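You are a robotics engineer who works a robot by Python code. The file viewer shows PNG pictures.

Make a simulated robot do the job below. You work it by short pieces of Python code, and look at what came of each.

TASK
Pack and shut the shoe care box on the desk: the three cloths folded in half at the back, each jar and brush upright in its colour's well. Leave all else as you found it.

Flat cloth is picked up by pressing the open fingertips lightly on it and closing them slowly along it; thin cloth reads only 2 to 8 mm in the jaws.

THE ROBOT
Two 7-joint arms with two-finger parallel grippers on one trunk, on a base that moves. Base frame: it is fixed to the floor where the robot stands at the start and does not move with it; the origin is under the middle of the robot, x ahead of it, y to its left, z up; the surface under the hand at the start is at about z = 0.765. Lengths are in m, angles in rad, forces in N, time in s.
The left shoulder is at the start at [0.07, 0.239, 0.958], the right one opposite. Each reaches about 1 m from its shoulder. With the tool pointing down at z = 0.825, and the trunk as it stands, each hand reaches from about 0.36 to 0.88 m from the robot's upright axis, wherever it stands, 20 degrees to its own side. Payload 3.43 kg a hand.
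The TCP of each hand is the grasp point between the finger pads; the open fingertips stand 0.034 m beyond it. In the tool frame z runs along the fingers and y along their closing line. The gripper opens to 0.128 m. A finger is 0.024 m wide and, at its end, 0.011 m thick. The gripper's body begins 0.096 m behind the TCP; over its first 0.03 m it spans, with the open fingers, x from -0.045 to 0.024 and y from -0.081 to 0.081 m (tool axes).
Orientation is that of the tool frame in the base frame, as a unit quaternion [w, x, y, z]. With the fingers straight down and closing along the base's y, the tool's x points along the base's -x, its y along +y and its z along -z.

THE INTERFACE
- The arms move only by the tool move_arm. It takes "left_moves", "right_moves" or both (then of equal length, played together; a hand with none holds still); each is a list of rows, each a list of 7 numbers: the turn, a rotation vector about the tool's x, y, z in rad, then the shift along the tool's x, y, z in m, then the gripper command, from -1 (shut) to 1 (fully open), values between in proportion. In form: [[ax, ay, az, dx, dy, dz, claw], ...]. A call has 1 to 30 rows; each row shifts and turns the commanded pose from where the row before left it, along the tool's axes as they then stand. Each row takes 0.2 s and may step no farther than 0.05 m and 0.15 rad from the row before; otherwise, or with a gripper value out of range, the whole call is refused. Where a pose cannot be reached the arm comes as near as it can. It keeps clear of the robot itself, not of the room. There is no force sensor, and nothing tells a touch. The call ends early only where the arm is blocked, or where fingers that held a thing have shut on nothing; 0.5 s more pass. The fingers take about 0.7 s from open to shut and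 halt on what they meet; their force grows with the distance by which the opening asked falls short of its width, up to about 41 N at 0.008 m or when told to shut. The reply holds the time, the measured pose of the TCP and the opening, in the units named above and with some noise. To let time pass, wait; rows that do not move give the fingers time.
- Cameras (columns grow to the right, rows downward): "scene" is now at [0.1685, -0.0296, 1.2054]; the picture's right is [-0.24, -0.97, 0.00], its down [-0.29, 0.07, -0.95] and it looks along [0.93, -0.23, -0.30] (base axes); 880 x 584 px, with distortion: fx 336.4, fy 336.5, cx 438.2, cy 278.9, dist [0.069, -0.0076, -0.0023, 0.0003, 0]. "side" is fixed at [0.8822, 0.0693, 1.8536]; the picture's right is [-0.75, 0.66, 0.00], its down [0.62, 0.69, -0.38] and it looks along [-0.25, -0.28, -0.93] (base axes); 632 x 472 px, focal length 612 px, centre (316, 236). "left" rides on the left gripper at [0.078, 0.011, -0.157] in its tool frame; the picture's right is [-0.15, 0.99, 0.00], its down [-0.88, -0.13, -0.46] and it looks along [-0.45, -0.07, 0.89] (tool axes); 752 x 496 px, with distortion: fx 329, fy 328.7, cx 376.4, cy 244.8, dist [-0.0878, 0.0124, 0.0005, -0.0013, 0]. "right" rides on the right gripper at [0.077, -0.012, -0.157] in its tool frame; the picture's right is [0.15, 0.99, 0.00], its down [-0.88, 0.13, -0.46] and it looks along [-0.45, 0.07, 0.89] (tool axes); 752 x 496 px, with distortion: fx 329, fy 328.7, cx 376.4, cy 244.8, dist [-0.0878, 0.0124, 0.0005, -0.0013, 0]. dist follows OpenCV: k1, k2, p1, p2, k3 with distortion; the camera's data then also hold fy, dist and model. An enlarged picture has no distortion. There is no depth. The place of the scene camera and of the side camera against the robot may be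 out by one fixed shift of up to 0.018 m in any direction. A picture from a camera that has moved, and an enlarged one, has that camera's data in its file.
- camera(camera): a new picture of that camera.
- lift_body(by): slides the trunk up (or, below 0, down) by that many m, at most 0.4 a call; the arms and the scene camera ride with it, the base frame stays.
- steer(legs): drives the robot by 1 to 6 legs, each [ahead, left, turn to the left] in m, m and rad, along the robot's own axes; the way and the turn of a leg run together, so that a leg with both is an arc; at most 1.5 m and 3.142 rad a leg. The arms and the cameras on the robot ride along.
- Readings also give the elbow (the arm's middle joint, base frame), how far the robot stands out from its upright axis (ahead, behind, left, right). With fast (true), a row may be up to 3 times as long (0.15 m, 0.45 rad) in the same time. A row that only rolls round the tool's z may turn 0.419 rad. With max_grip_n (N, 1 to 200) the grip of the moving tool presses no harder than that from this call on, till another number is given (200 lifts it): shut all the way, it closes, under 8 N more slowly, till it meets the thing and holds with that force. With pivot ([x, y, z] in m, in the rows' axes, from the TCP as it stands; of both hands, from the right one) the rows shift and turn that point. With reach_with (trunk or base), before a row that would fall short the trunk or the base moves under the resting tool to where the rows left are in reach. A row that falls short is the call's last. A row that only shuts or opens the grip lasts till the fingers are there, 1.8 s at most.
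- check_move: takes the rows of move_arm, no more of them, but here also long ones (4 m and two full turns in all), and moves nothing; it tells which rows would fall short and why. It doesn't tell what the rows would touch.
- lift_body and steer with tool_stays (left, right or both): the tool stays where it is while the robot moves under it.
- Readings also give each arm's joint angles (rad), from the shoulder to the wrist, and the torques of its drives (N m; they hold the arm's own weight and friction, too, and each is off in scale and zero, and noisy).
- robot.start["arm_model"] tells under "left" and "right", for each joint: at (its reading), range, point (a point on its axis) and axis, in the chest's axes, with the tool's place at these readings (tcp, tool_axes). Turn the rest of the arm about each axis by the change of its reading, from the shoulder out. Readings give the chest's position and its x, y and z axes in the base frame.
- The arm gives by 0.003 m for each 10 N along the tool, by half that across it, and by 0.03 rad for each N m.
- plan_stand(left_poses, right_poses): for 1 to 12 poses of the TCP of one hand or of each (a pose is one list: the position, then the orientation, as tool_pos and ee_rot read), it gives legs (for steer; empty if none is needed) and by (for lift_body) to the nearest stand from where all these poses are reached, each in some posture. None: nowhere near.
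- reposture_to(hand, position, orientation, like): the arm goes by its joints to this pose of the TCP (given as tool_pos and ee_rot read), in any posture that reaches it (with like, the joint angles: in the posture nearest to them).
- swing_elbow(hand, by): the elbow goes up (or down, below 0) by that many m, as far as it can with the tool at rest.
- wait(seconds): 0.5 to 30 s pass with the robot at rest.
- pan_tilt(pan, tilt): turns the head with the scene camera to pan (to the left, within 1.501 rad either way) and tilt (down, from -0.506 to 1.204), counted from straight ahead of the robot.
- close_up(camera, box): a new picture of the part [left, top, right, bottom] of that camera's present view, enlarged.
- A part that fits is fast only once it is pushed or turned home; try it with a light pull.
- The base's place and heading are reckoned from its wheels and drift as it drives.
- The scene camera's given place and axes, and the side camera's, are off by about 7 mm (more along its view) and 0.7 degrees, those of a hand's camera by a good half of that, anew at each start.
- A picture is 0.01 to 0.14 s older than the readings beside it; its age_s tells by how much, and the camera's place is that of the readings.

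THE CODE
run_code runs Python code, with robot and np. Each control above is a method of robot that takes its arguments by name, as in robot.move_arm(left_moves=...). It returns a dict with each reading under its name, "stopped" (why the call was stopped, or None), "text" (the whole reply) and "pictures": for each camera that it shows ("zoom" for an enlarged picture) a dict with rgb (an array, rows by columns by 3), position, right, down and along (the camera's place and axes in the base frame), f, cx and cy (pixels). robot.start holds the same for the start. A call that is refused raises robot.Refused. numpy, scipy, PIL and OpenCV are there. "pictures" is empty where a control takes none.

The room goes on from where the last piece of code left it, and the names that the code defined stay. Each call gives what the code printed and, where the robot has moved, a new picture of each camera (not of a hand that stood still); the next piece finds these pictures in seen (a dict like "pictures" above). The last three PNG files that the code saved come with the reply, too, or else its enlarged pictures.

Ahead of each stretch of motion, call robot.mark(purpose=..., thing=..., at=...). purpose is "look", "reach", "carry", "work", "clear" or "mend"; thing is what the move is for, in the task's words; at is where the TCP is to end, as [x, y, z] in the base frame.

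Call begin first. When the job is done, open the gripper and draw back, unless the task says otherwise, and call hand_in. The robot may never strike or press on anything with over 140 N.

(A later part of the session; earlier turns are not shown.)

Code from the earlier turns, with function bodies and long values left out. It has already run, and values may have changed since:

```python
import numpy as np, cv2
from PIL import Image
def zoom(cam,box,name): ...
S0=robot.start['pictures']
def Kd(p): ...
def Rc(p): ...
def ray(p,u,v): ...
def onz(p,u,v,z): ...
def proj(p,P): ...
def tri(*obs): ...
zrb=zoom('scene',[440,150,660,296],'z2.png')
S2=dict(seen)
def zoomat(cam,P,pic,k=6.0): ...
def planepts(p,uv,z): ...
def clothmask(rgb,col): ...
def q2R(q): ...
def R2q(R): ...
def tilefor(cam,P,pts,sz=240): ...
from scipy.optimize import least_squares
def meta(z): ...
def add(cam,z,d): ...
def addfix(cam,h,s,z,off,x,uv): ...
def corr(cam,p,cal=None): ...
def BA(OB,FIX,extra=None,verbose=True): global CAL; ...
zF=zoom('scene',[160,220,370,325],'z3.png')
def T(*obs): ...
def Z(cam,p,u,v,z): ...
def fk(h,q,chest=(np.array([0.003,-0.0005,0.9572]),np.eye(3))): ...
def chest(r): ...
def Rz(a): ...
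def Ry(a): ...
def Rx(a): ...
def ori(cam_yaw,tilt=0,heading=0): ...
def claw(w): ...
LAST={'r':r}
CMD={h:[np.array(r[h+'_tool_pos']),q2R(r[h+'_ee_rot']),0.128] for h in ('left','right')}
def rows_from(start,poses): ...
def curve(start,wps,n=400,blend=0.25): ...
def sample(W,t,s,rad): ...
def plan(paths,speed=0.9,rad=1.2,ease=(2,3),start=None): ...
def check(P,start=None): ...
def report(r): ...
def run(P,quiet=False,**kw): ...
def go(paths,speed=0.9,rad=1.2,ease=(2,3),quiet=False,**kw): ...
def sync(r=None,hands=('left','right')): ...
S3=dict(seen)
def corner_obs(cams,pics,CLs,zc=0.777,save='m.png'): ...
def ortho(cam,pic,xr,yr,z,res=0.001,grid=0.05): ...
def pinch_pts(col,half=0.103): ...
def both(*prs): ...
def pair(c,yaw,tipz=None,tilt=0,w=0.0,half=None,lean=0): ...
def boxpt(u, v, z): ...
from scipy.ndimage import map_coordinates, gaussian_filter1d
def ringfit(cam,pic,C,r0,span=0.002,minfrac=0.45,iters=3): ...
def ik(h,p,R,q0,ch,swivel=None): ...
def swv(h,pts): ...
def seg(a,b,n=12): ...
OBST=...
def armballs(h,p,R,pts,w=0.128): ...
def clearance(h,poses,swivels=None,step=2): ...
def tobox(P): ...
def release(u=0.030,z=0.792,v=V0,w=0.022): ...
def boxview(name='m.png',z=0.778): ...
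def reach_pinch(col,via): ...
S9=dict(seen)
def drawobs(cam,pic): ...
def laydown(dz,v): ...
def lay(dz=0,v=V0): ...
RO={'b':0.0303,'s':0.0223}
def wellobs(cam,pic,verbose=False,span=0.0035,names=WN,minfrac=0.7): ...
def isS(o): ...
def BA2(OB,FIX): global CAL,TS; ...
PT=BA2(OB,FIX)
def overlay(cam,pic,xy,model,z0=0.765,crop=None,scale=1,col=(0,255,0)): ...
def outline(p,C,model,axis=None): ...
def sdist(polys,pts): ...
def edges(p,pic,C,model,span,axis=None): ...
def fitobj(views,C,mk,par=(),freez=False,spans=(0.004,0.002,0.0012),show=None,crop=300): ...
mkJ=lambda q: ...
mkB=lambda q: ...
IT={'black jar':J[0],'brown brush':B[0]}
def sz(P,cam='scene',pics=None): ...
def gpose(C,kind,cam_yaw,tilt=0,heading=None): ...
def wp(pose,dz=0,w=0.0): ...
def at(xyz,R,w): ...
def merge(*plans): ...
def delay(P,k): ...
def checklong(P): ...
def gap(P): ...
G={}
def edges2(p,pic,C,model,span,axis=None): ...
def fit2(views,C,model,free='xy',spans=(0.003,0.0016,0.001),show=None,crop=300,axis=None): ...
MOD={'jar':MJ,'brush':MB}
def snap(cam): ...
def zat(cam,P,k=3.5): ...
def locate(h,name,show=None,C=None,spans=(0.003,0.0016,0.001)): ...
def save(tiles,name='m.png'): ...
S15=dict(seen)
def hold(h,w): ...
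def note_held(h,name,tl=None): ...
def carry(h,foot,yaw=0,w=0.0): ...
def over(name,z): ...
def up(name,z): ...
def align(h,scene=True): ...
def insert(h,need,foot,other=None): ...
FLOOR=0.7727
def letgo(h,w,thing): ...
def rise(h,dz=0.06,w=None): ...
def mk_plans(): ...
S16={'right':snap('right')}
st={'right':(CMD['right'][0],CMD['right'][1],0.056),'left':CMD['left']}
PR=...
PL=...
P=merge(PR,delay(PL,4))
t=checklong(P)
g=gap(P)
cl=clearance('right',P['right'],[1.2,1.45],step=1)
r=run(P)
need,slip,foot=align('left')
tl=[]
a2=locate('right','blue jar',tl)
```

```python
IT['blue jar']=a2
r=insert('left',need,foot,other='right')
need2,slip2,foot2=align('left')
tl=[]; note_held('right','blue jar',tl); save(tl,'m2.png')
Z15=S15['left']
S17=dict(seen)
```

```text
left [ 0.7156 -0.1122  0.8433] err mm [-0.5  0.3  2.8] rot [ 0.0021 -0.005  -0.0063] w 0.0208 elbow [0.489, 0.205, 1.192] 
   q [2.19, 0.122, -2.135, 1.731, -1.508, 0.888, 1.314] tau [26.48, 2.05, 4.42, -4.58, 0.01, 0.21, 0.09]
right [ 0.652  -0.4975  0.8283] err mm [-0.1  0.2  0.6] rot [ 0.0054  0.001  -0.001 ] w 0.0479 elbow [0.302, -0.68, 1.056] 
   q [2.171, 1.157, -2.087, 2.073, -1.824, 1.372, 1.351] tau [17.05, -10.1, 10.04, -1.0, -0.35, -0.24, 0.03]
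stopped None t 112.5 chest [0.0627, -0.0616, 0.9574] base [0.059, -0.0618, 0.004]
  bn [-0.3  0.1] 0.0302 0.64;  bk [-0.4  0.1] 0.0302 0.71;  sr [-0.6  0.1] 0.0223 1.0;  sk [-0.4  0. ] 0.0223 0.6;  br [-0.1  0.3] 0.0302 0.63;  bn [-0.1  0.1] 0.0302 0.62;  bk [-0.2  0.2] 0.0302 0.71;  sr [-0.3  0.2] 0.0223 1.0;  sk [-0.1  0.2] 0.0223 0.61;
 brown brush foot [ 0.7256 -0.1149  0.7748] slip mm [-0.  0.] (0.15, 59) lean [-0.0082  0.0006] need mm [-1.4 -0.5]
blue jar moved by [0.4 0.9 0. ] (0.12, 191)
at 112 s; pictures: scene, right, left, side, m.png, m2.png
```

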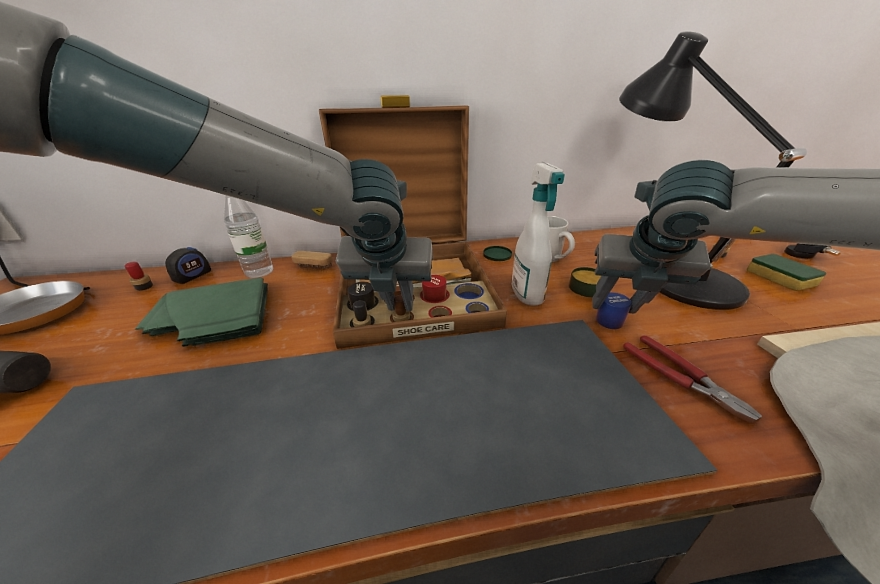

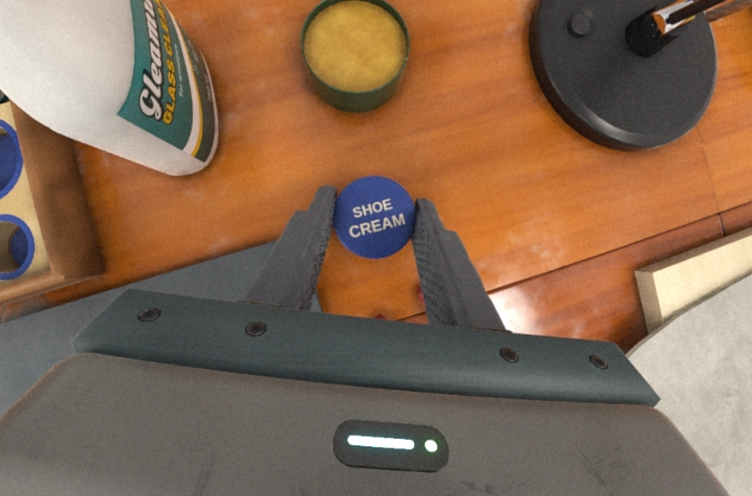

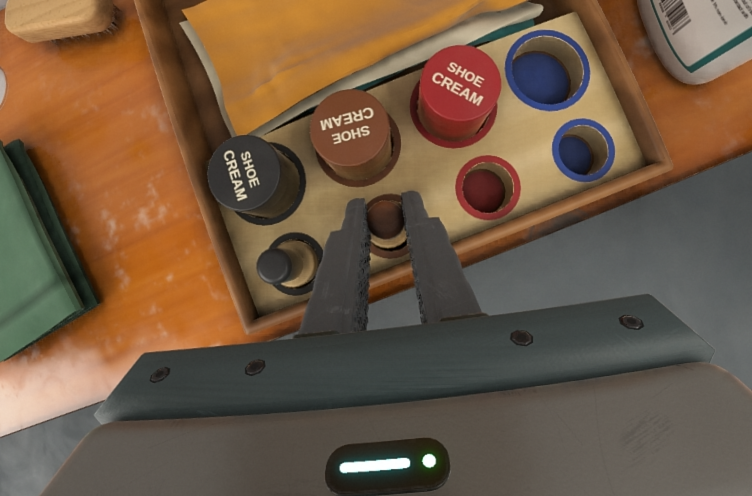

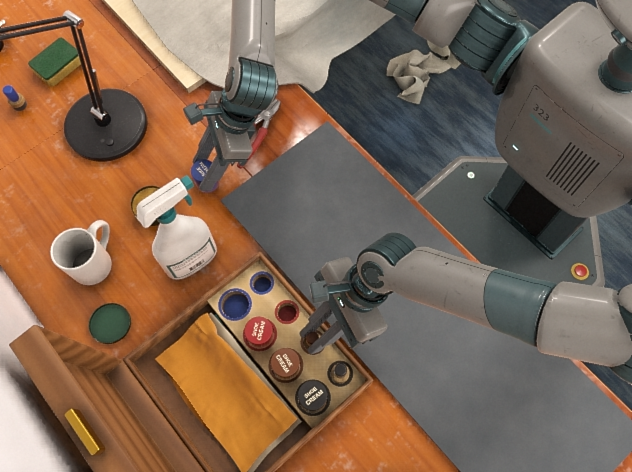

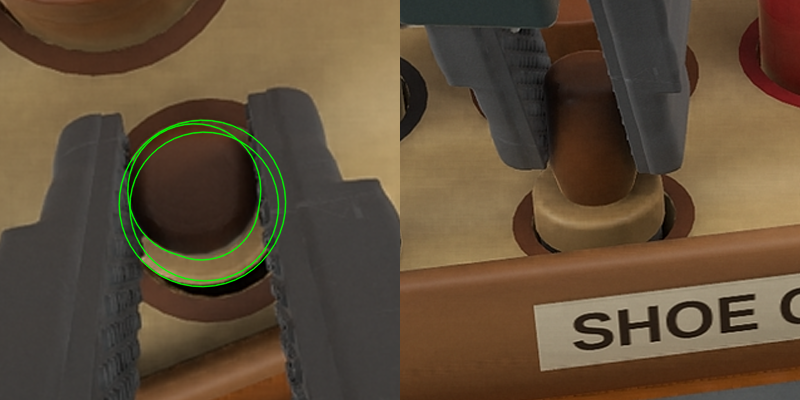

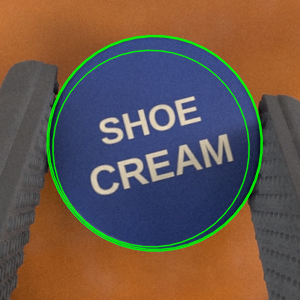

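```python
robot.mark(purpose='carry',thing='brown brush',at=list(CMD['left'][0]+need2))
p,R,_=CMD['left']
r=run({'left':[(p+need2*0.8+[0,0,0.002],R,0.0),(p+need2*0.8+[0,0,0.0003],R,0.0)]})
need2,slip2,foot2=align('left')
```

```text
left [ 0.7153 -0.1123  0.8432] err mm [0.3 0.6 2.4] rot [ 0.0033 -0.0071 -0.0038] w 0.0208 elbow [0.489, 0.204, 1.193] 
   q [2.19, 0.122, -2.135, 1.733, -1.511, 0.888, 1.319] tau [27.11, 1.5, 4.82, -3.82, 0.29, -0.05, 0.16]
right [ 0.6521 -0.497   0.8283] err mm [-0.   0.7  0.6] rot [ 0.0035  0.0014 -0.0015] w 0.0476 elbow [0.302, -0.68, 1.056] 
   q [2.171, 1.157, -2.086, 2.073, -1.824, 1.372, 1.351] tau [17.71, -9.79, 9.94, -1.22, -0.45, -0.1, -0.11]
stopped None t 113.2 chest [0.0629, -0.0615, 0.9574] base [0.059, -0.0618, 0.004]
  bn [-0.3  0.1] 0.0303 0.64;  bk [-0.5  0.1] 0.0302 0.71;  sr [-0.6  0.1] 0.0223 1.0;  sk [-0.4  0.1] 0.0223 0.61;  br [-0.1  0.4] 0.0302 0.64;  bn [-0.1  0.2] 0.0302 0.62;  bk [-0.2  0.1] 0.0302 0.71;  sr [-0.3  0.2] 0.0223 1.0;  sk [-0.1  0.2] 0.0223 0.62;
 brown brush foot [ 0.7254 -0.115   0.7748] slip mm [-0.   0.1] (0.19, 64) lean [-0.0102 -0.0002] need mm [-1.1 -0.4]
at 113 s; pictures: scene, side, m.png
```

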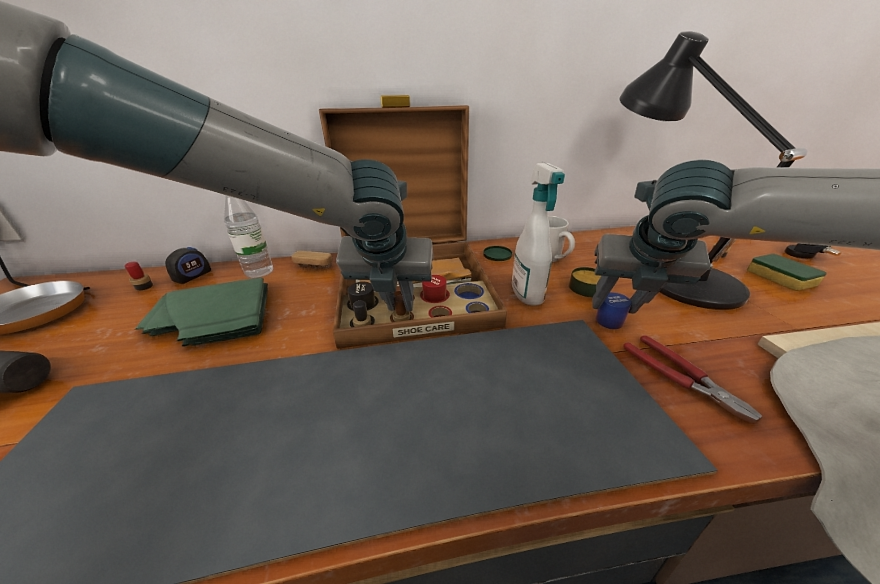

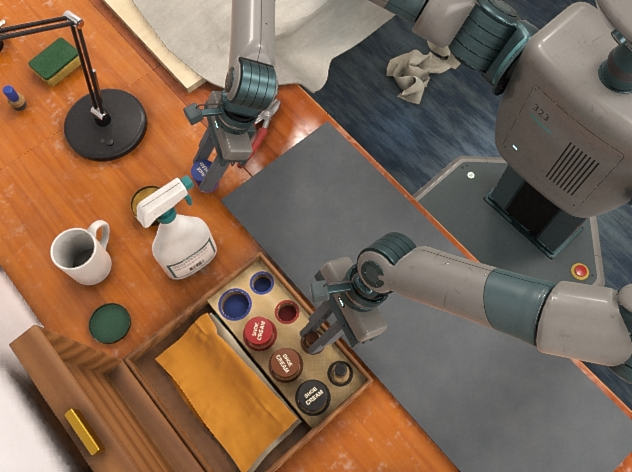

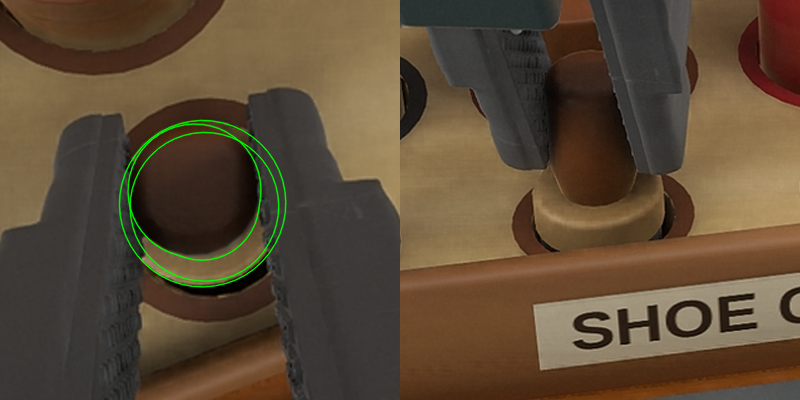

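```python
robot.mark(purpose='mend',thing='brown brush',at=list(CMD['left'][0]))
p,R,_=CMD['left']; d=np.array([-0.0004,-0.0001,0])
r=run({'left':[(p+d+[0,0,0.005],R,0.0),(p+d+[0,0,0.005],R,0.0),(p+d+[0,0,0.002],R,0.0),(p+d,R,0.0)]})
need2,slip2,foot2=align('left')
```

```text
left [ 0.7141 -0.1124  0.8417] err mm [-0.5  0.6  0.9] rot [ 0.0019 -0.003  -0.0044] w 0.0208 elbow [0.489, 0.205, 1.192] 
   q [2.189, 0.122, -2.133, 1.735, -1.508, 0.89, 1.318] tau [29.47, 3.25, 5.81, -5.02, -0.37, -0.03, 0.11]
right [ 0.652  -0.4974  0.8283] err mm [-0.1  0.3  0.6] rot [ 0.0054  0.001  -0.001 ] w 0.0476 elbow [0.301, -0.681, 1.056] 
   q [2.171, 1.159, -2.086, 2.073, -1.824, 1.372, 1.351] tau [17.24, -10.04, 9.29, -1.49, -0.49, 0.17, -0.03]
stopped None t 114.4 chest [0.0632, -0.0615, 0.9573] base [0.0589, -0.0618, 0.004]
  bn [-0.1  0.3] 0.0303 0.64;  bk [-0.3  0.2] 0.0303 0.7;  sr [-0.4  0.2] 0.0223 1.0;  sk [-0.2  0.3] 0.0223 0.62;  br [0.1 0.5] 0.0302 0.65;  bn [0.1 0.4] 0.0302 0.62;  bk [-0.   0.3] 0.0302 0.71;  sr [-0.2  0.3] 0.0223 1.0;  sk [0.  0.4] 0.0223 0.64;
 brown brush foot [ 0.7241 -0.115   0.7734] slip mm [-0.  -0.1] (0.23, 62) lean [-0.0046  0.0007] need mm [ 0.4 -0.2]
at 114 s; pictures: scene, side, m.png
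```

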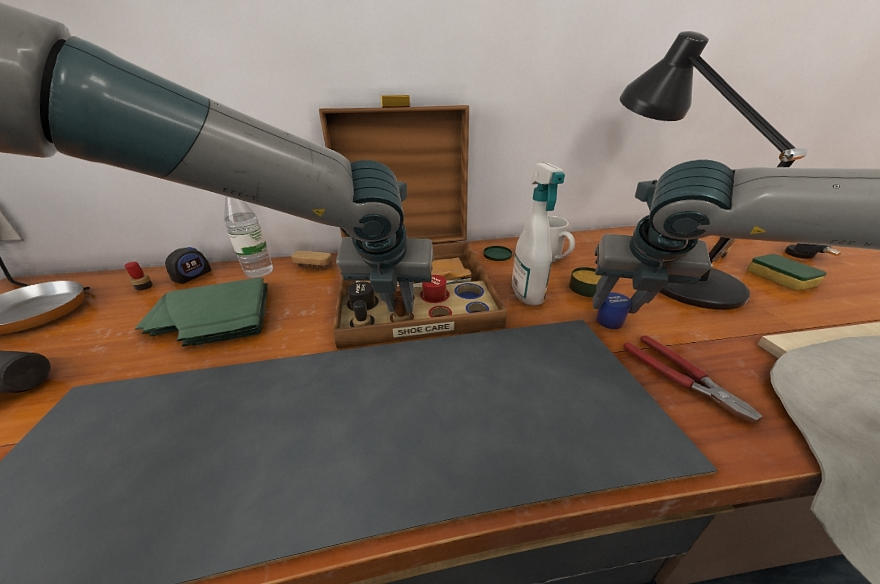

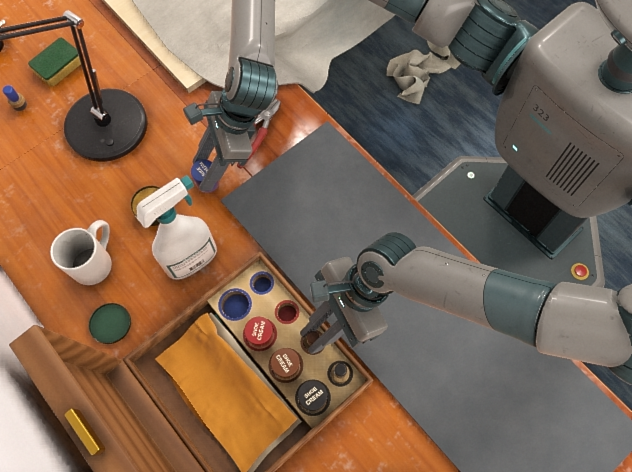

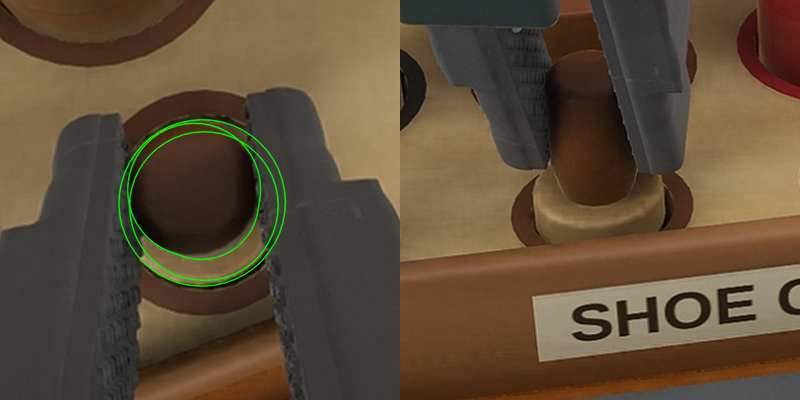

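```python
print('tape',[Z('scene',zF,*uv,0.765) for uv in [(252,272),(352,222),(214,264)]],'bottle',Z('scene',zF,535,222,0.765))
print('pan right edge',Z('scene',zrb,77,130,0.795))
OBST['bottle']=[(seg((0.985,0.19,0.77),(0.985,0.19,0.99)),0.036)]
OBST['tape']=[(seg((0.995,0.315,0.80),(1.02,0.29,0.80),4),0.04)]
G['red brush']=gpose(IT['red brush'],'brush',14,45)
st={'left':(CMD['left'][0],CMD['left'][1],0.034),'right':CMD['right']}
PL=plan({'left':[rise('left',0.07,0.034),at([0.74,0.2,0.92],ori(2,37),0.046),at([0.87,0.39,0.90],ori(13,44),0.046),wp(G['red brush'],0.058,0.046),wp(G['red brush'],0,0.046)]},speed=0.9,start=st)
PR=plan({'right':[carry('right',up('blue jar',0.83)),carry('right',[0.60,-0.45,0.85],-3),carry('right',[0.61,-0.27,0.855],-18),carry('right',over('blue jar',0.845),-25),carry('right',over('blue jar',0.796),-25)]},speed=0.75,rad=0.9)
P=merge(PL,delay(PR,1)); t=checklong(P); g=gap(P); cl=clearance('right',P['right'],[1.2,1.45],step=1); cl2=clearance('left',P['left'],[0.9,1.3],step=1); print(len(PR['right']),len(PL['left']),t,g,cl,cl2)
```

```text
tape [array([0.9862, 0.3483, 0.765 ]), array([1.0396, 0.3088, 0.765 ]), array([1.0012, 0.3729, 0.765 ])] bottle [1.0152 0.2001 0.765 ]
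pan right edge [0.9664 0.5034 0.795 ]
17 19 every row is in reach [0.211, 0.221, 0.25, 0.282, 0.303, 0.316, 0.322, 0.325, 0.329, 0.334, 0.348, 0.359, 0.359, 0.359, 0.359, 0.359, 0.359, 0.359, 0.359] ({1.2: {'spray': 0.071}, 1.45: {'spray': 0.071}}, array([ 1.8139,  0.4341, -1.6565,  1.5328, -1.8115,  1.776 ,  1.9103])) ({0.9: {'bottle': 0.107, 'tape': 0.027}, 1.3: {'bottle': 0.107, 'tape': 0.027}}, array([ 1.7735,  0.6779, -1.9249,  0.9477, -1.7718,  0.81  ,  0.6793]))
at 114 s; pictures: scene, side
```

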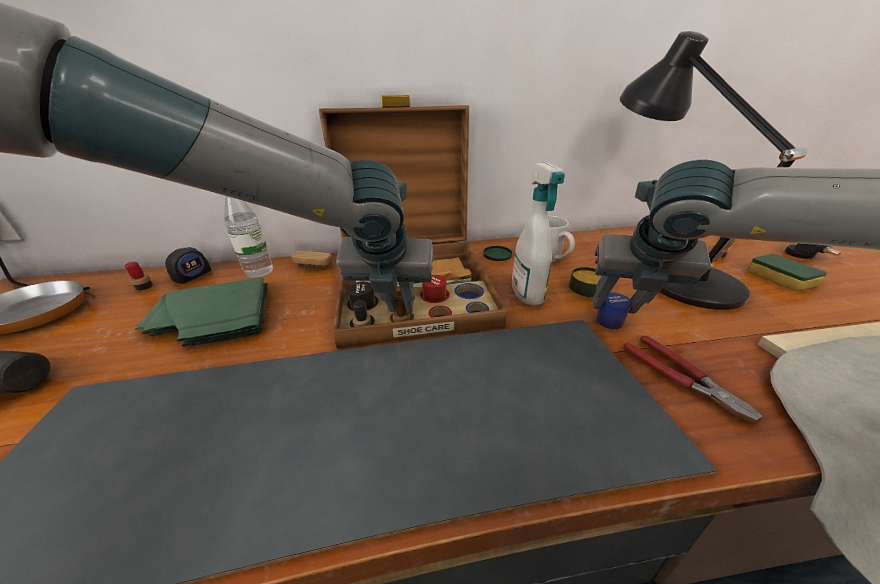

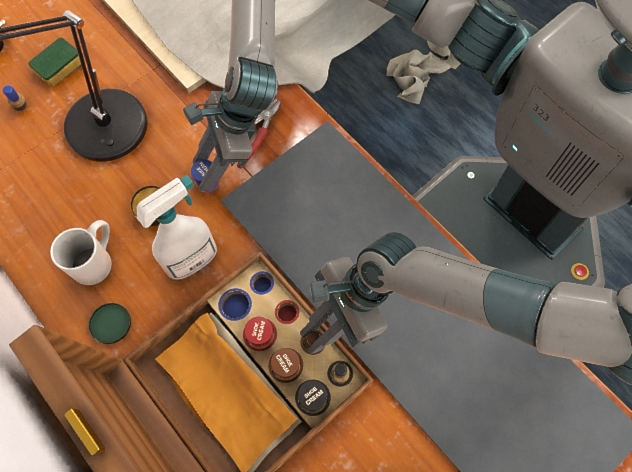

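```python
OBST['bottle']=[(seg((1.015,0.2,0.77),(1.015,0.2,0.99)),0.036)]
OBST['tape']=[(seg((1.0,0.355,0.79),(1.04,0.325,0.79),4),0.022),(seg((1.005,0.35,0.815),(1.035,0.33,0.815),4),0.022)]
PL=plan({'left':[rise('left',0.07,0.034),at([0.74,0.2,0.92],ori(2,37),0.042),at([0.87,0.39,0.90],ori(13,44),0.042),wp(G['red brush'],0.058,0.042),wp(G['red brush'],0,0.042)]},speed=0.9,start=st)
P=merge(PL,delay(PR,1)); t=checklong(P); assert t=='every row is in reach'
letgo('left',0.034,'brown brush')
robot.mark(purpose='carry',thing='blue jar; left hand reaches for the red brush',at=list(carry('right',over('blue jar',0.773),-25)[0]))
r=run(P)
need,slip,foot=align('right')
tl=[]; a1=locate('left','red brush',tl,spans=(0.005,0.003,0.0016,0.001)); save(tl,'m2.png')
```

```text
left [0.9745 0.4184 0.8296] err mm [-0.1  0.7  0.1] rot [-0.0005  0.0041 -0.0035] w 0.0398 elbow [0.475, 0.421, 1.042] 
   q [1.857, 0.663, -2.107, 0.974, -1.667, 0.742, 0.707] tau [35.66, -3.39, 5.52, -3.93, -0.3, -0.25, 0.12]
right [ 0.7751 -0.2516  0.8589] err mm [-0.6  0.8  0.2] rot [ 0.      0.0025 -0.0026] w 0.0476 elbow [0.498, -0.432, 1.135] 
   q [2.054, 0.382, -2.033, 1.55, -1.571, 1.504, 1.955] tau [29.54, -1.27, 9.49, -3.1, -0.74, 0.21, -0.08]
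stopped None t 120.1 chest [0.0644, -0.0591, 0.9573] base [0.059, -0.0618, 0.004]

 blue jar foot [ 0.7824 -0.2601  0.7955] slip mm [-0.2  0.2] (0.18, 33) lean [0.0041 0.005 ] need mm [ 0.5 -0.6]
red brush at [0.9884 0.4218 0.765 ] vs plan (tool x,y mm) [-0.1 -0.6] (0.08, 132)
at 120 s; pictures: scene, right, left, side, m.png, m2.png
```

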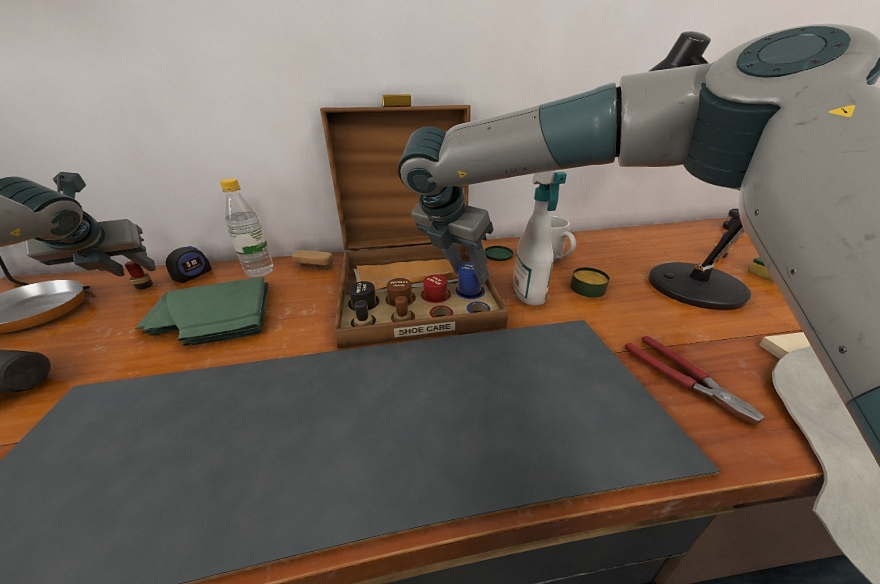

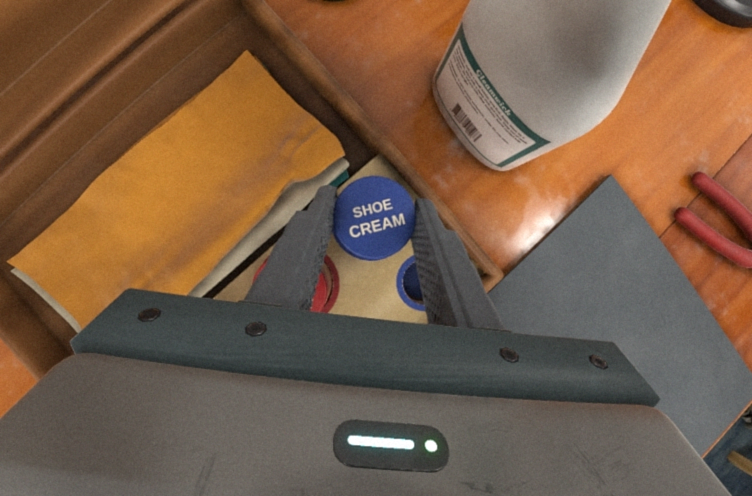

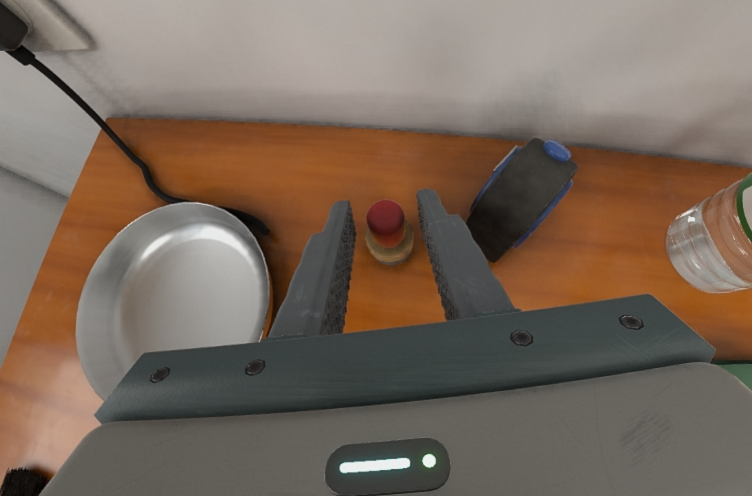

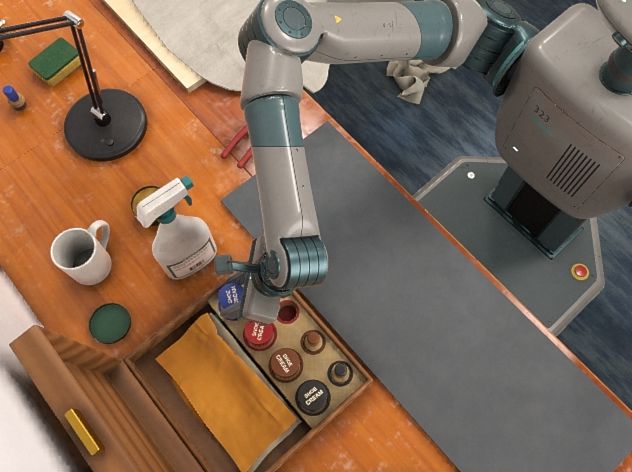

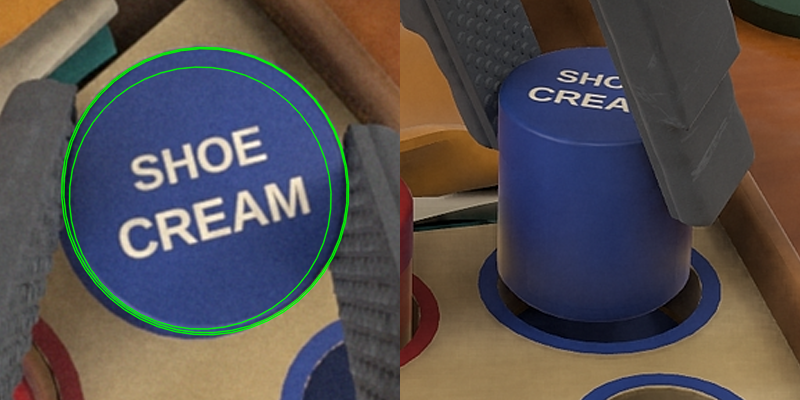

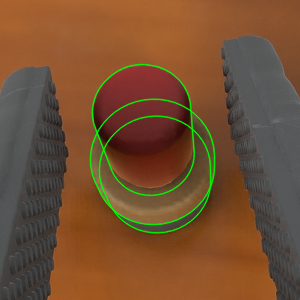

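```python
def arcs(cam,pic,names,span=0.003):
    p=corr(cam,pic); img=pic['rgb'].astype(float); H,W=img.shape[:2]; th=np.linspace(0,2*np.pi,180,endpoint=False); d=np.zeros(2)
    for sp in (span,0.0015,0.001):
        Q=[];Cc=[];Rr=[]
        for n in names:
            C=PT[n]+np.r_[d,0]; ds=np.arange(-sp,sp+1e-9,0.0001)+RO[n[0]]
            X=C+np.stack([np.outer(np.cos(th),ds),np.outer(np.sin(th),ds),np.zeros((len(th),len(ds)))],-1)
            uv=proj(p,X.reshape(-1,3)); ok=((uv[:,0]>1)&(uv[:,0]<W-2)&(uv[:,1]>1)&(uv[:,1]<H-2)).reshape(len(th),-1).all(1)
            prof=np.stack([map_coordinates(img[...,k],[uv[:,1],uv[:,0]],order=1) for k in range(3)],-1).reshape(len(th),-1,3)
            g=gaussian_filter1d(prof,2,axis=1,order=1); gg=g[...,1]+0.5*g[...,0]; i=gg.argmax(1); out=prof[:,-2]
            ok&=(gg.max(1)>2)&(i>1)&(i<len(ds)-2)&(out[:,0]>out[:,2]+25)&(out[:,1]>0.72*out[:,0])
            Q.append(C[:2]+np.c_[np.cos(th),np.sin(th)][ok]*ds[i][ok,None]-PT[n][:2]); Rr+= [RO[n[0]]]*ok.sum()
        Q=np.vstack(Q);Rr=np.array(Rr); s_=least_squares(lambda x:np.linalg.norm(Q-x,axis=1)-Rr,d,loss='cauchy',f_scale=0.0002,x_scale=0.001); d=s_.x
    return np.r_[d,0],len(Q),round(float(np.median(np.abs(s_.fun)))*1000,2)
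zr=zat('right',PT['bb'],2.0); print('hand',arcs('right',zr,['bb','br','sb']))
zs=zat('scene',PT['bb'],6); dS=arcs('scene',zs,['bb','sb']); tl=[]
Cs,_,e=fit2([('scene',zs)],foot,MOD['jar'],show=tl,crop=400); print('scene ring',dS,'jar',Cs,e,'need',1000*(PT['bb']+dS[0]-Cs)[:2]); save(tl)
```

```text
hand (array([ 0.0007, -0.0013,  0.    ]), 199, 0.1)
scene ring (array([ 0.001 , -0.0005,  0.    ]), 247, 0.2) jar [ 0.7813 -0.2585  0.7955] (0.14, 78) need [ 2.5815 -2.766 ]
at 120 s; pictures: m.png
```

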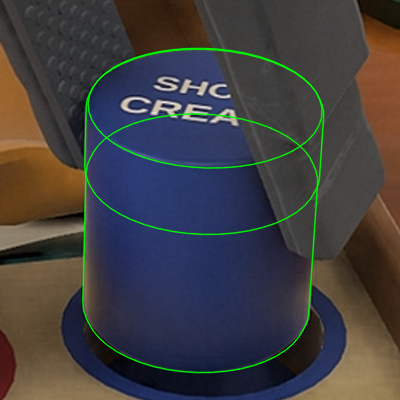

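```python
def insert(h,need,foot,other=None,first=0.786):
    p,R,_=CMD[h]; D=foot[2]-FLOOR; D1=foot[2]-first; e0=LAST['r'][h+'_tool_pos'][2]-p[2]
    for ds in ((0.001,0.004,D1),(D1+0.006,D-0.002,D)):
        P={h:[(p+need+np.array([0,0,-d]),R,0.0) for d in ds]}
        if other: P[other]=[hold(other,0)]*len(ds)
        r=run(P,quiet=True); e=r[h+'_tool_pos'][2]-CMD[h][0][2]-e0
        print('lag mm',round(1000*e,1))
        if e>0.0018: break
    report(r); return r
IT['red brush']=a1
r=insert('right',np.array([0.001,-0.0018,0]),foot,other='left')
need2,slip2,foot2=align('right')
tl=[]; note_held('left','red brush',tl); save(tl,'m2.png')
```

```text
lag mm 0.3
lag mm 0.4
left [0.9743 0.4181 0.8302] err mm [-0.3  0.4  0.7] rot [-0.0023  0.0039 -0.0042] w 0.0209 elbow [0.475, 0.421, 1.042] 
   q [1.855, 0.663, -2.103, 0.972, -1.663, 0.744, 0.703] tau [32.77, -3.34, 5.64, -4.0, -0.03, -0.18, -0.02]
right [ 0.7758 -0.254   0.8365] err mm [-0.9  0.2  0.6] rot [ 0.      0.0025 -0.0026] w 0.0476 elbow [0.503, -0.434, 1.123] 
   q [2.025, 0.387, -2.044, 1.566, -1.6, 1.482, 1.977] tau [28.63, -0.65, 8.54, -2.66, -0.78, 0.23, -0.02]
stopped None t 122.5 chest [0.0642, -0.0591, 0.9573] base [0.059, -0.0618, 0.004]

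 blue jar foot [ 0.783  -0.2624  0.7731] slip mm [ 0.  -0.1] (0.21, 47) lean [0.0034 0.0048] need mm [-0.1  1.6]
red brush moved by [ 0.2 -0.1  0. ] (0.16, 115)
at 122 s; pictures: scene, right, left, side, m.png, m2.png
```

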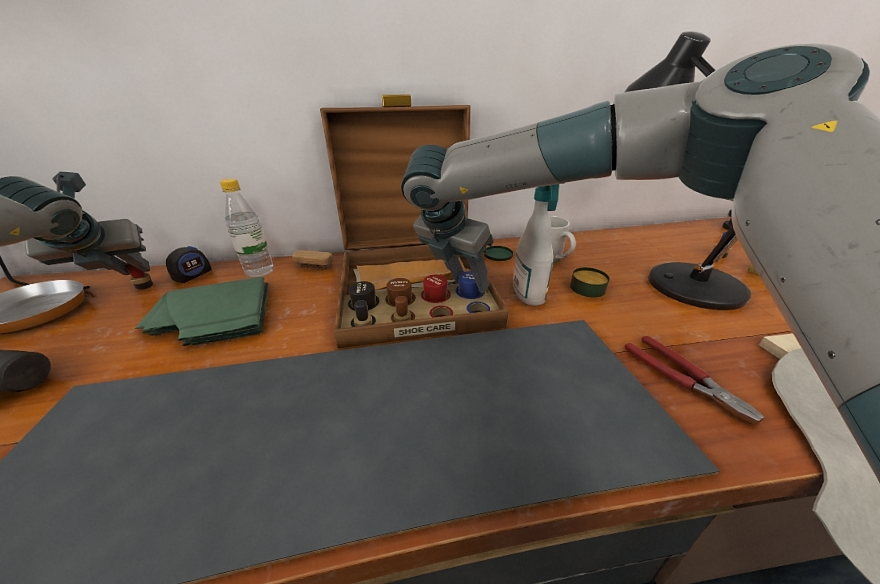

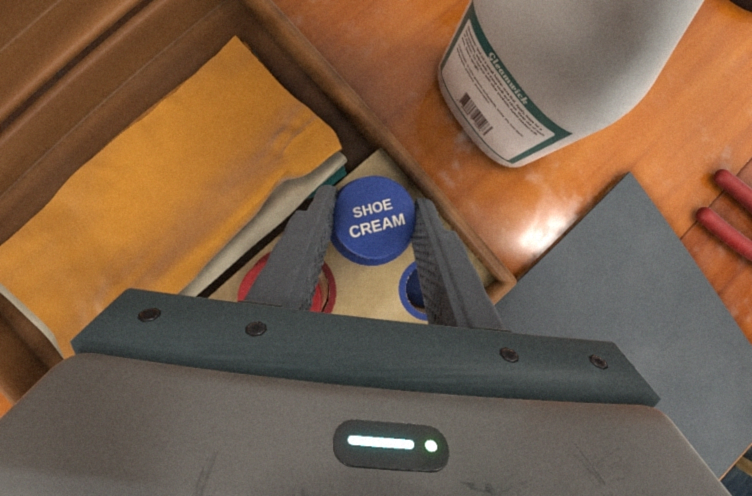

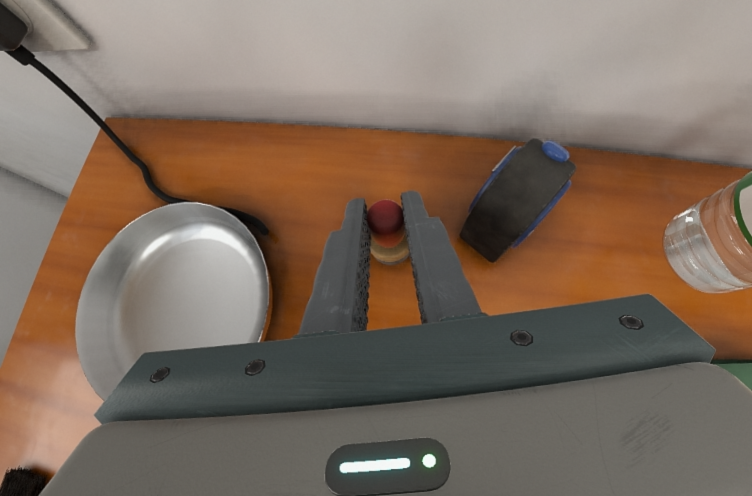

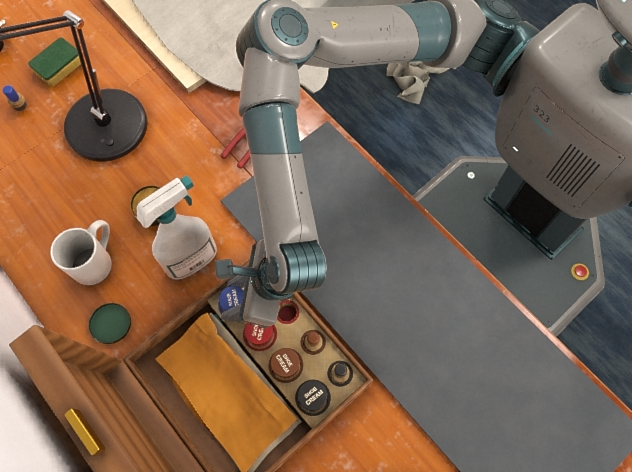

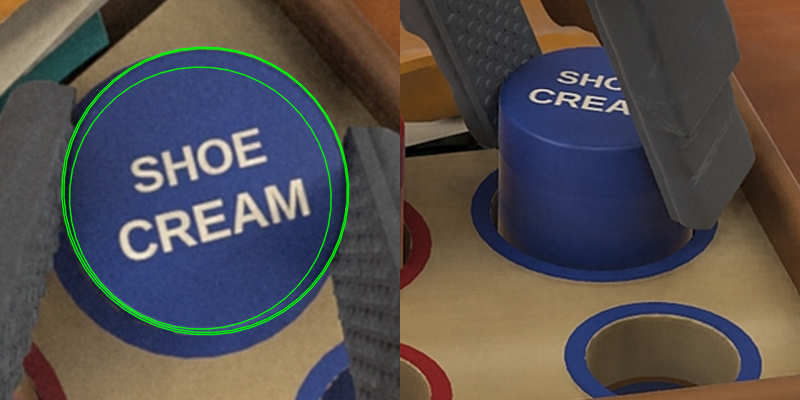

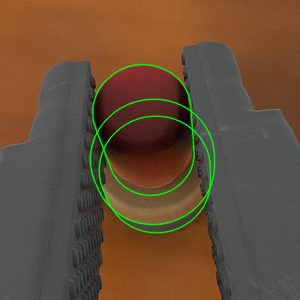

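```python
print('drop cloth corner',T(('right',S3['right'],269,12),('right',S0['right'],232,47)), T(('right',S3['right'],269,12),('right',S0['right'],232,47),('side',S2['side'],328,76)))
for z in (0.6,0.68,0.75): print(z,[Z('side',S2['side'],*uv,z)[:2] for uv in [(328,76),(330,62),(355,40),(390,20)]])
print('stands out',r['stands out'])
zt=zoom('side',[330,0,632,300],'z1.png')
st={'right':(CMD['right'][0],CMD['right'][1],0.056),'left':CMD['left']}
RB=ori(12,35)
PR=plan({'right':[rise('right',0.065,0.056),at([0.60,-0.27,0.92],ori(-30,30),0.05),at([0.545,-0.70,0.90],RB,0.042)]},speed=0.88,start=st)
PL=plan({'left':[carry('left',up('red brush',0.845)),carry('left',[0.84,0.37,0.86],-4),carry('left',[0.715,0.10,0.865],-16)]},speed=0.7)
P=merge(PR,PL); t=checklong(P); g=gap(P); cl=clearance('right',P['right'],[1.2,1.45],step=1); cl2=clearance('left',P['left'],[0.9,1.3],step=1); print(len(PR['right']),len(PL['left']),t,min(g),cl,cl2)
```

```text
drop cloth corner (array([ 0.349 , -0.5331,  0.7313]), [0.0004, 0.0004]) (array([ 0.3549, -0.4921,  0.8427]), [0.011, 0.0041, 0.0071])
0.6 [array([ 0.2256, -0.6186]), array([ 0.1932, -0.6465]), array([ 0.0998, -0.6542]), array([-0.0113, -0.6399])]
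0.68 [array([ 0.2667, -0.5751]), array([ 0.2364, -0.6012]), array([ 0.149 , -0.6084]), array([ 0.0449, -0.5951])]
0.75 [array([ 0.3028, -0.537 ]), array([ 0.2743, -0.5616]), array([ 0.192 , -0.5683]), array([ 0.0941, -0.5558])]
stands out [0.95, 0.3, 0.56, 0.46]
17 17 every row is in reach 0.359 ({1.2: {'spray': 0.062, 'lamp': 0.122}, 1.45: {'spray': 0.062, 'lamp': 0.122}}, array([ 0.6703,  1.9202, -0.5852,  1.8864, -1.3532,  0.9848, -0.0747])) ({0.9: {'bottle': 0.112, 'tape': 0.034}, 1.3: {'bottle': 0.112, 'tape': 0.034}}, array([ 2.1166,  0.6854, -1.8416,  2.1396, -1.9656,  1.3025,  1.5035]))
at 122 s; pictures: scene, side, z1.png
```

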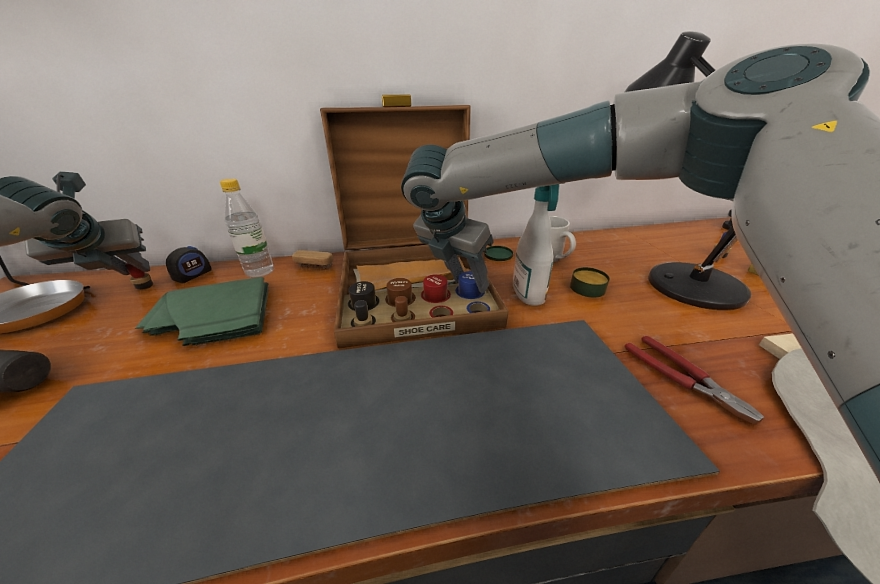

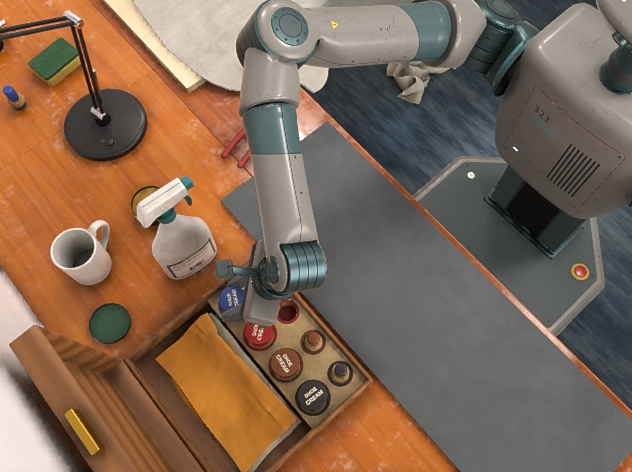

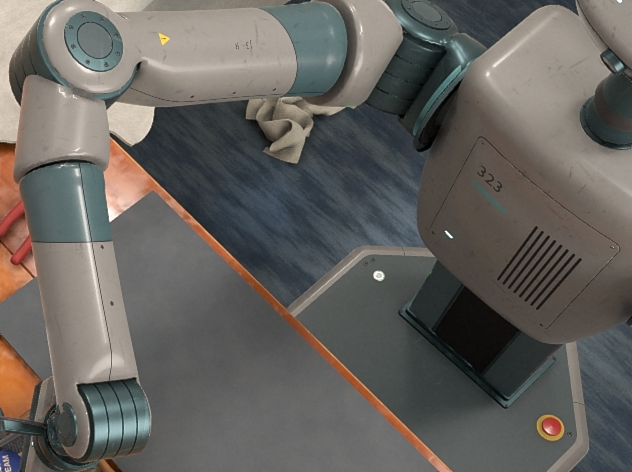

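```python
robot.mark(purpose='look',thing='floor and drop cloth on the right, before the side step',at=list(CMD['right'][0]))
r=robot.pan_tilt(pan=-1.1,tilt=0.85); LAST['r']=r
```

```text
at 124 s; pictures: scene, side
```

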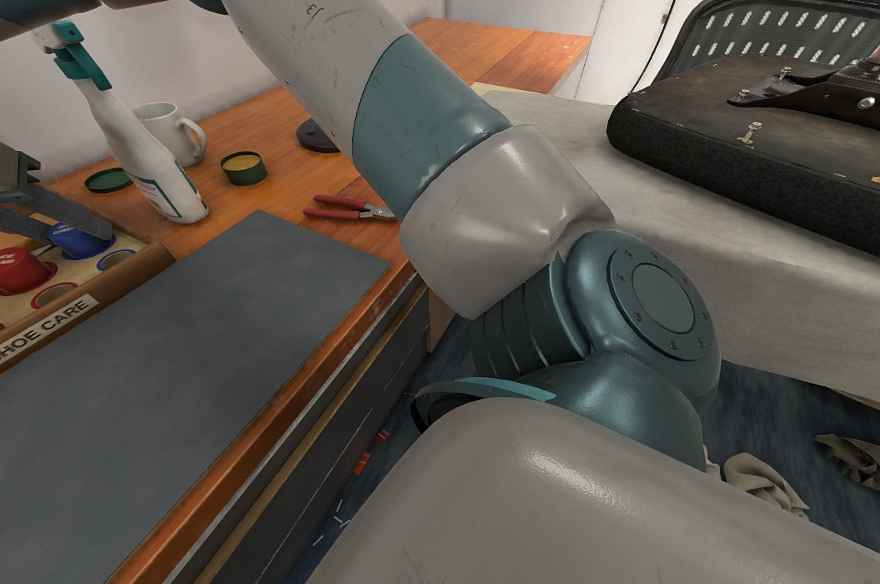

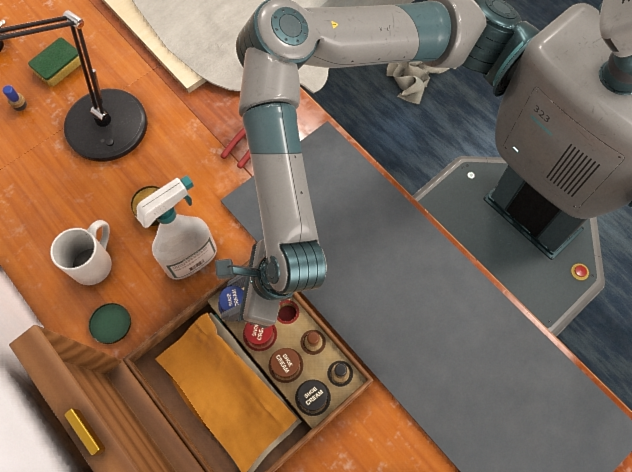

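```python
S18=dict(seen); sc=S18['scene']
print('seat foot',[Z('scene',sc,*uv,0.79)[:2] for uv in [(611,147),(700,190),(790,225),(879,255)]])
print('seat top edge at 0.85',[Z('scene',sc,*uv,0.85)[:2] for uv in [(622,103),(700,148),(879,205),(735,57),(840,66)]])
print('table edge',[Z('scene',sc,*uv,0.785)[:2] for uv in [(625,232),(750,268),(879,305)]])
ps=corr('side',S2['side']); o1_,r1=ray(ps,333,60); _,r2=ray(ps,392,18); nrm=np.cross(r1,r2)
for uv in [(724,360),(800,381),(879,403)]:
    o,rr=ray(corr('scene',sc),*uv); t=((o1_-o)@nrm)/(rr@nrm); print('hem',o+t*rr)
for uv in [(812,470),(840,497),(879,521)]:
    o,rr=ray(corr('scene',S2['scene']),*uv); t=((o1_-o)@nrm)/(rr@nrm); print('hem2',o+t*rr)
z1=zoom('scene',[580,0,880,200],'z1.png'); z2=zoom('scene',[580,230,880,530],'z2.png')
Image.fromarray(np.hstack([S9['right']['rgb'][250:496,:250],S15['right']['rgb'][100:346,502:752],S16['right']['rgb'][130:376,502:752]])).resize((1125,369)).save('z3.png')
```

```text
seat foot [array([ 0.1491, -0.9059]), array([-0.0076, -0.8111]), array([-0.1218, -0.7614]), array([-0.2107, -0.7329])]
seat top edge at 0.85 [array([ 0.161 , -0.9636]), array([ 0.024 , -0.8274]), array([-0.1697, -0.7459]), array([-0.031 , -1.3092]), array([-0.2139, -1.3   ])]
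table edge [array([ 0.0861, -0.6524]), array([-0.071 , -0.6432]), array([-0.1944, -0.6346])]
hem [-0.1499 -0.6496  0.58  ]
hem [-0.2229 -0.6245  0.6203]
hem [-0.2822 -0.605   0.6515]
hem2 [ 0.3585 -0.6219  0.6489]
hem2 [ 0.3253 -0.6256  0.6411]
hem2 [ 0.2881 -0.6102  0.6661]
at 124 s; pictures: z1.png, z2.png, z3.png
```

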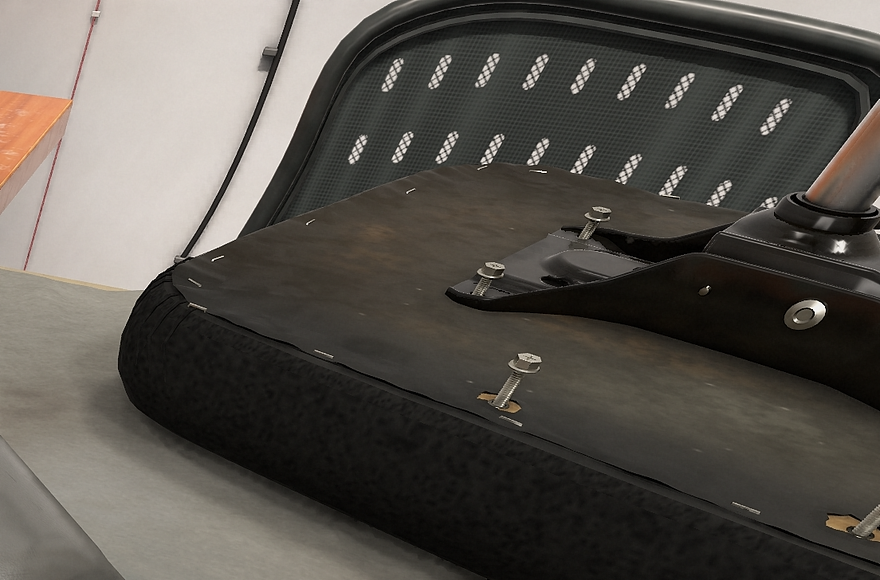

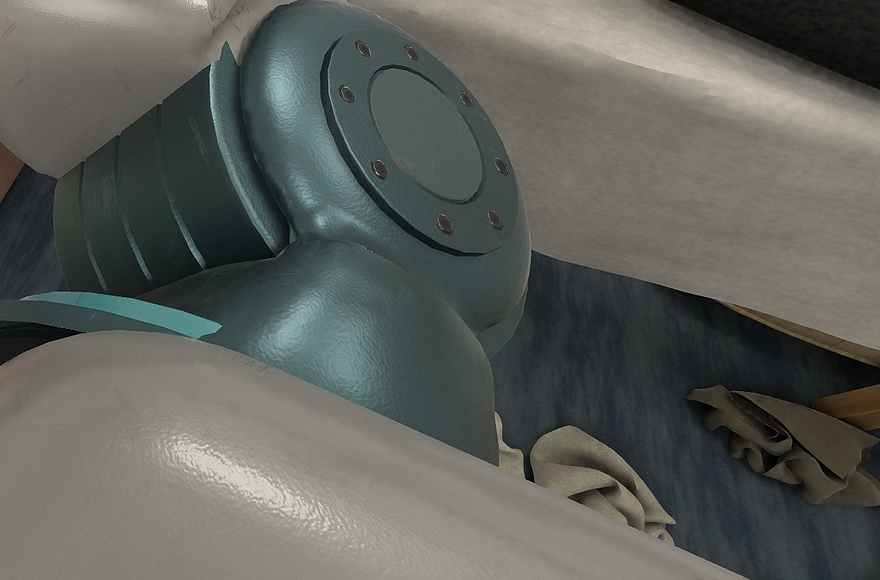

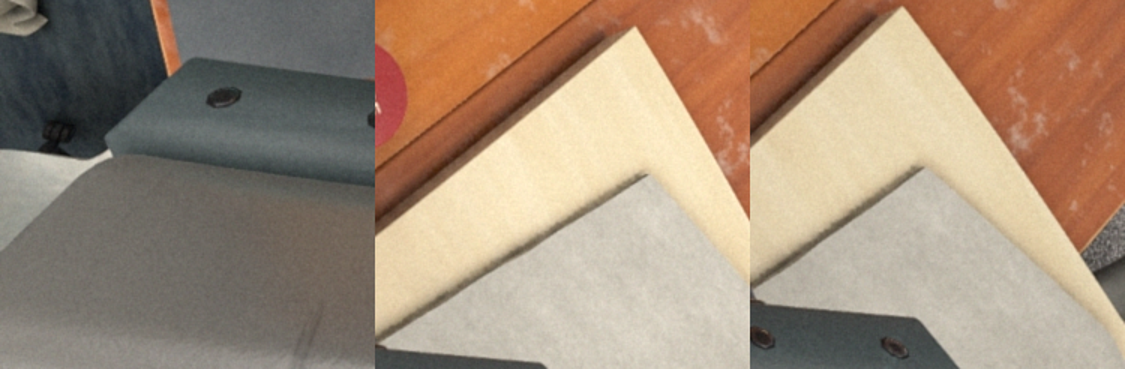

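```python
r=robot.pan_tilt(pan=-1.35,tilt=0.2); LAST['r']=r
```

```text
at 126 s; pictures: scene, side
```

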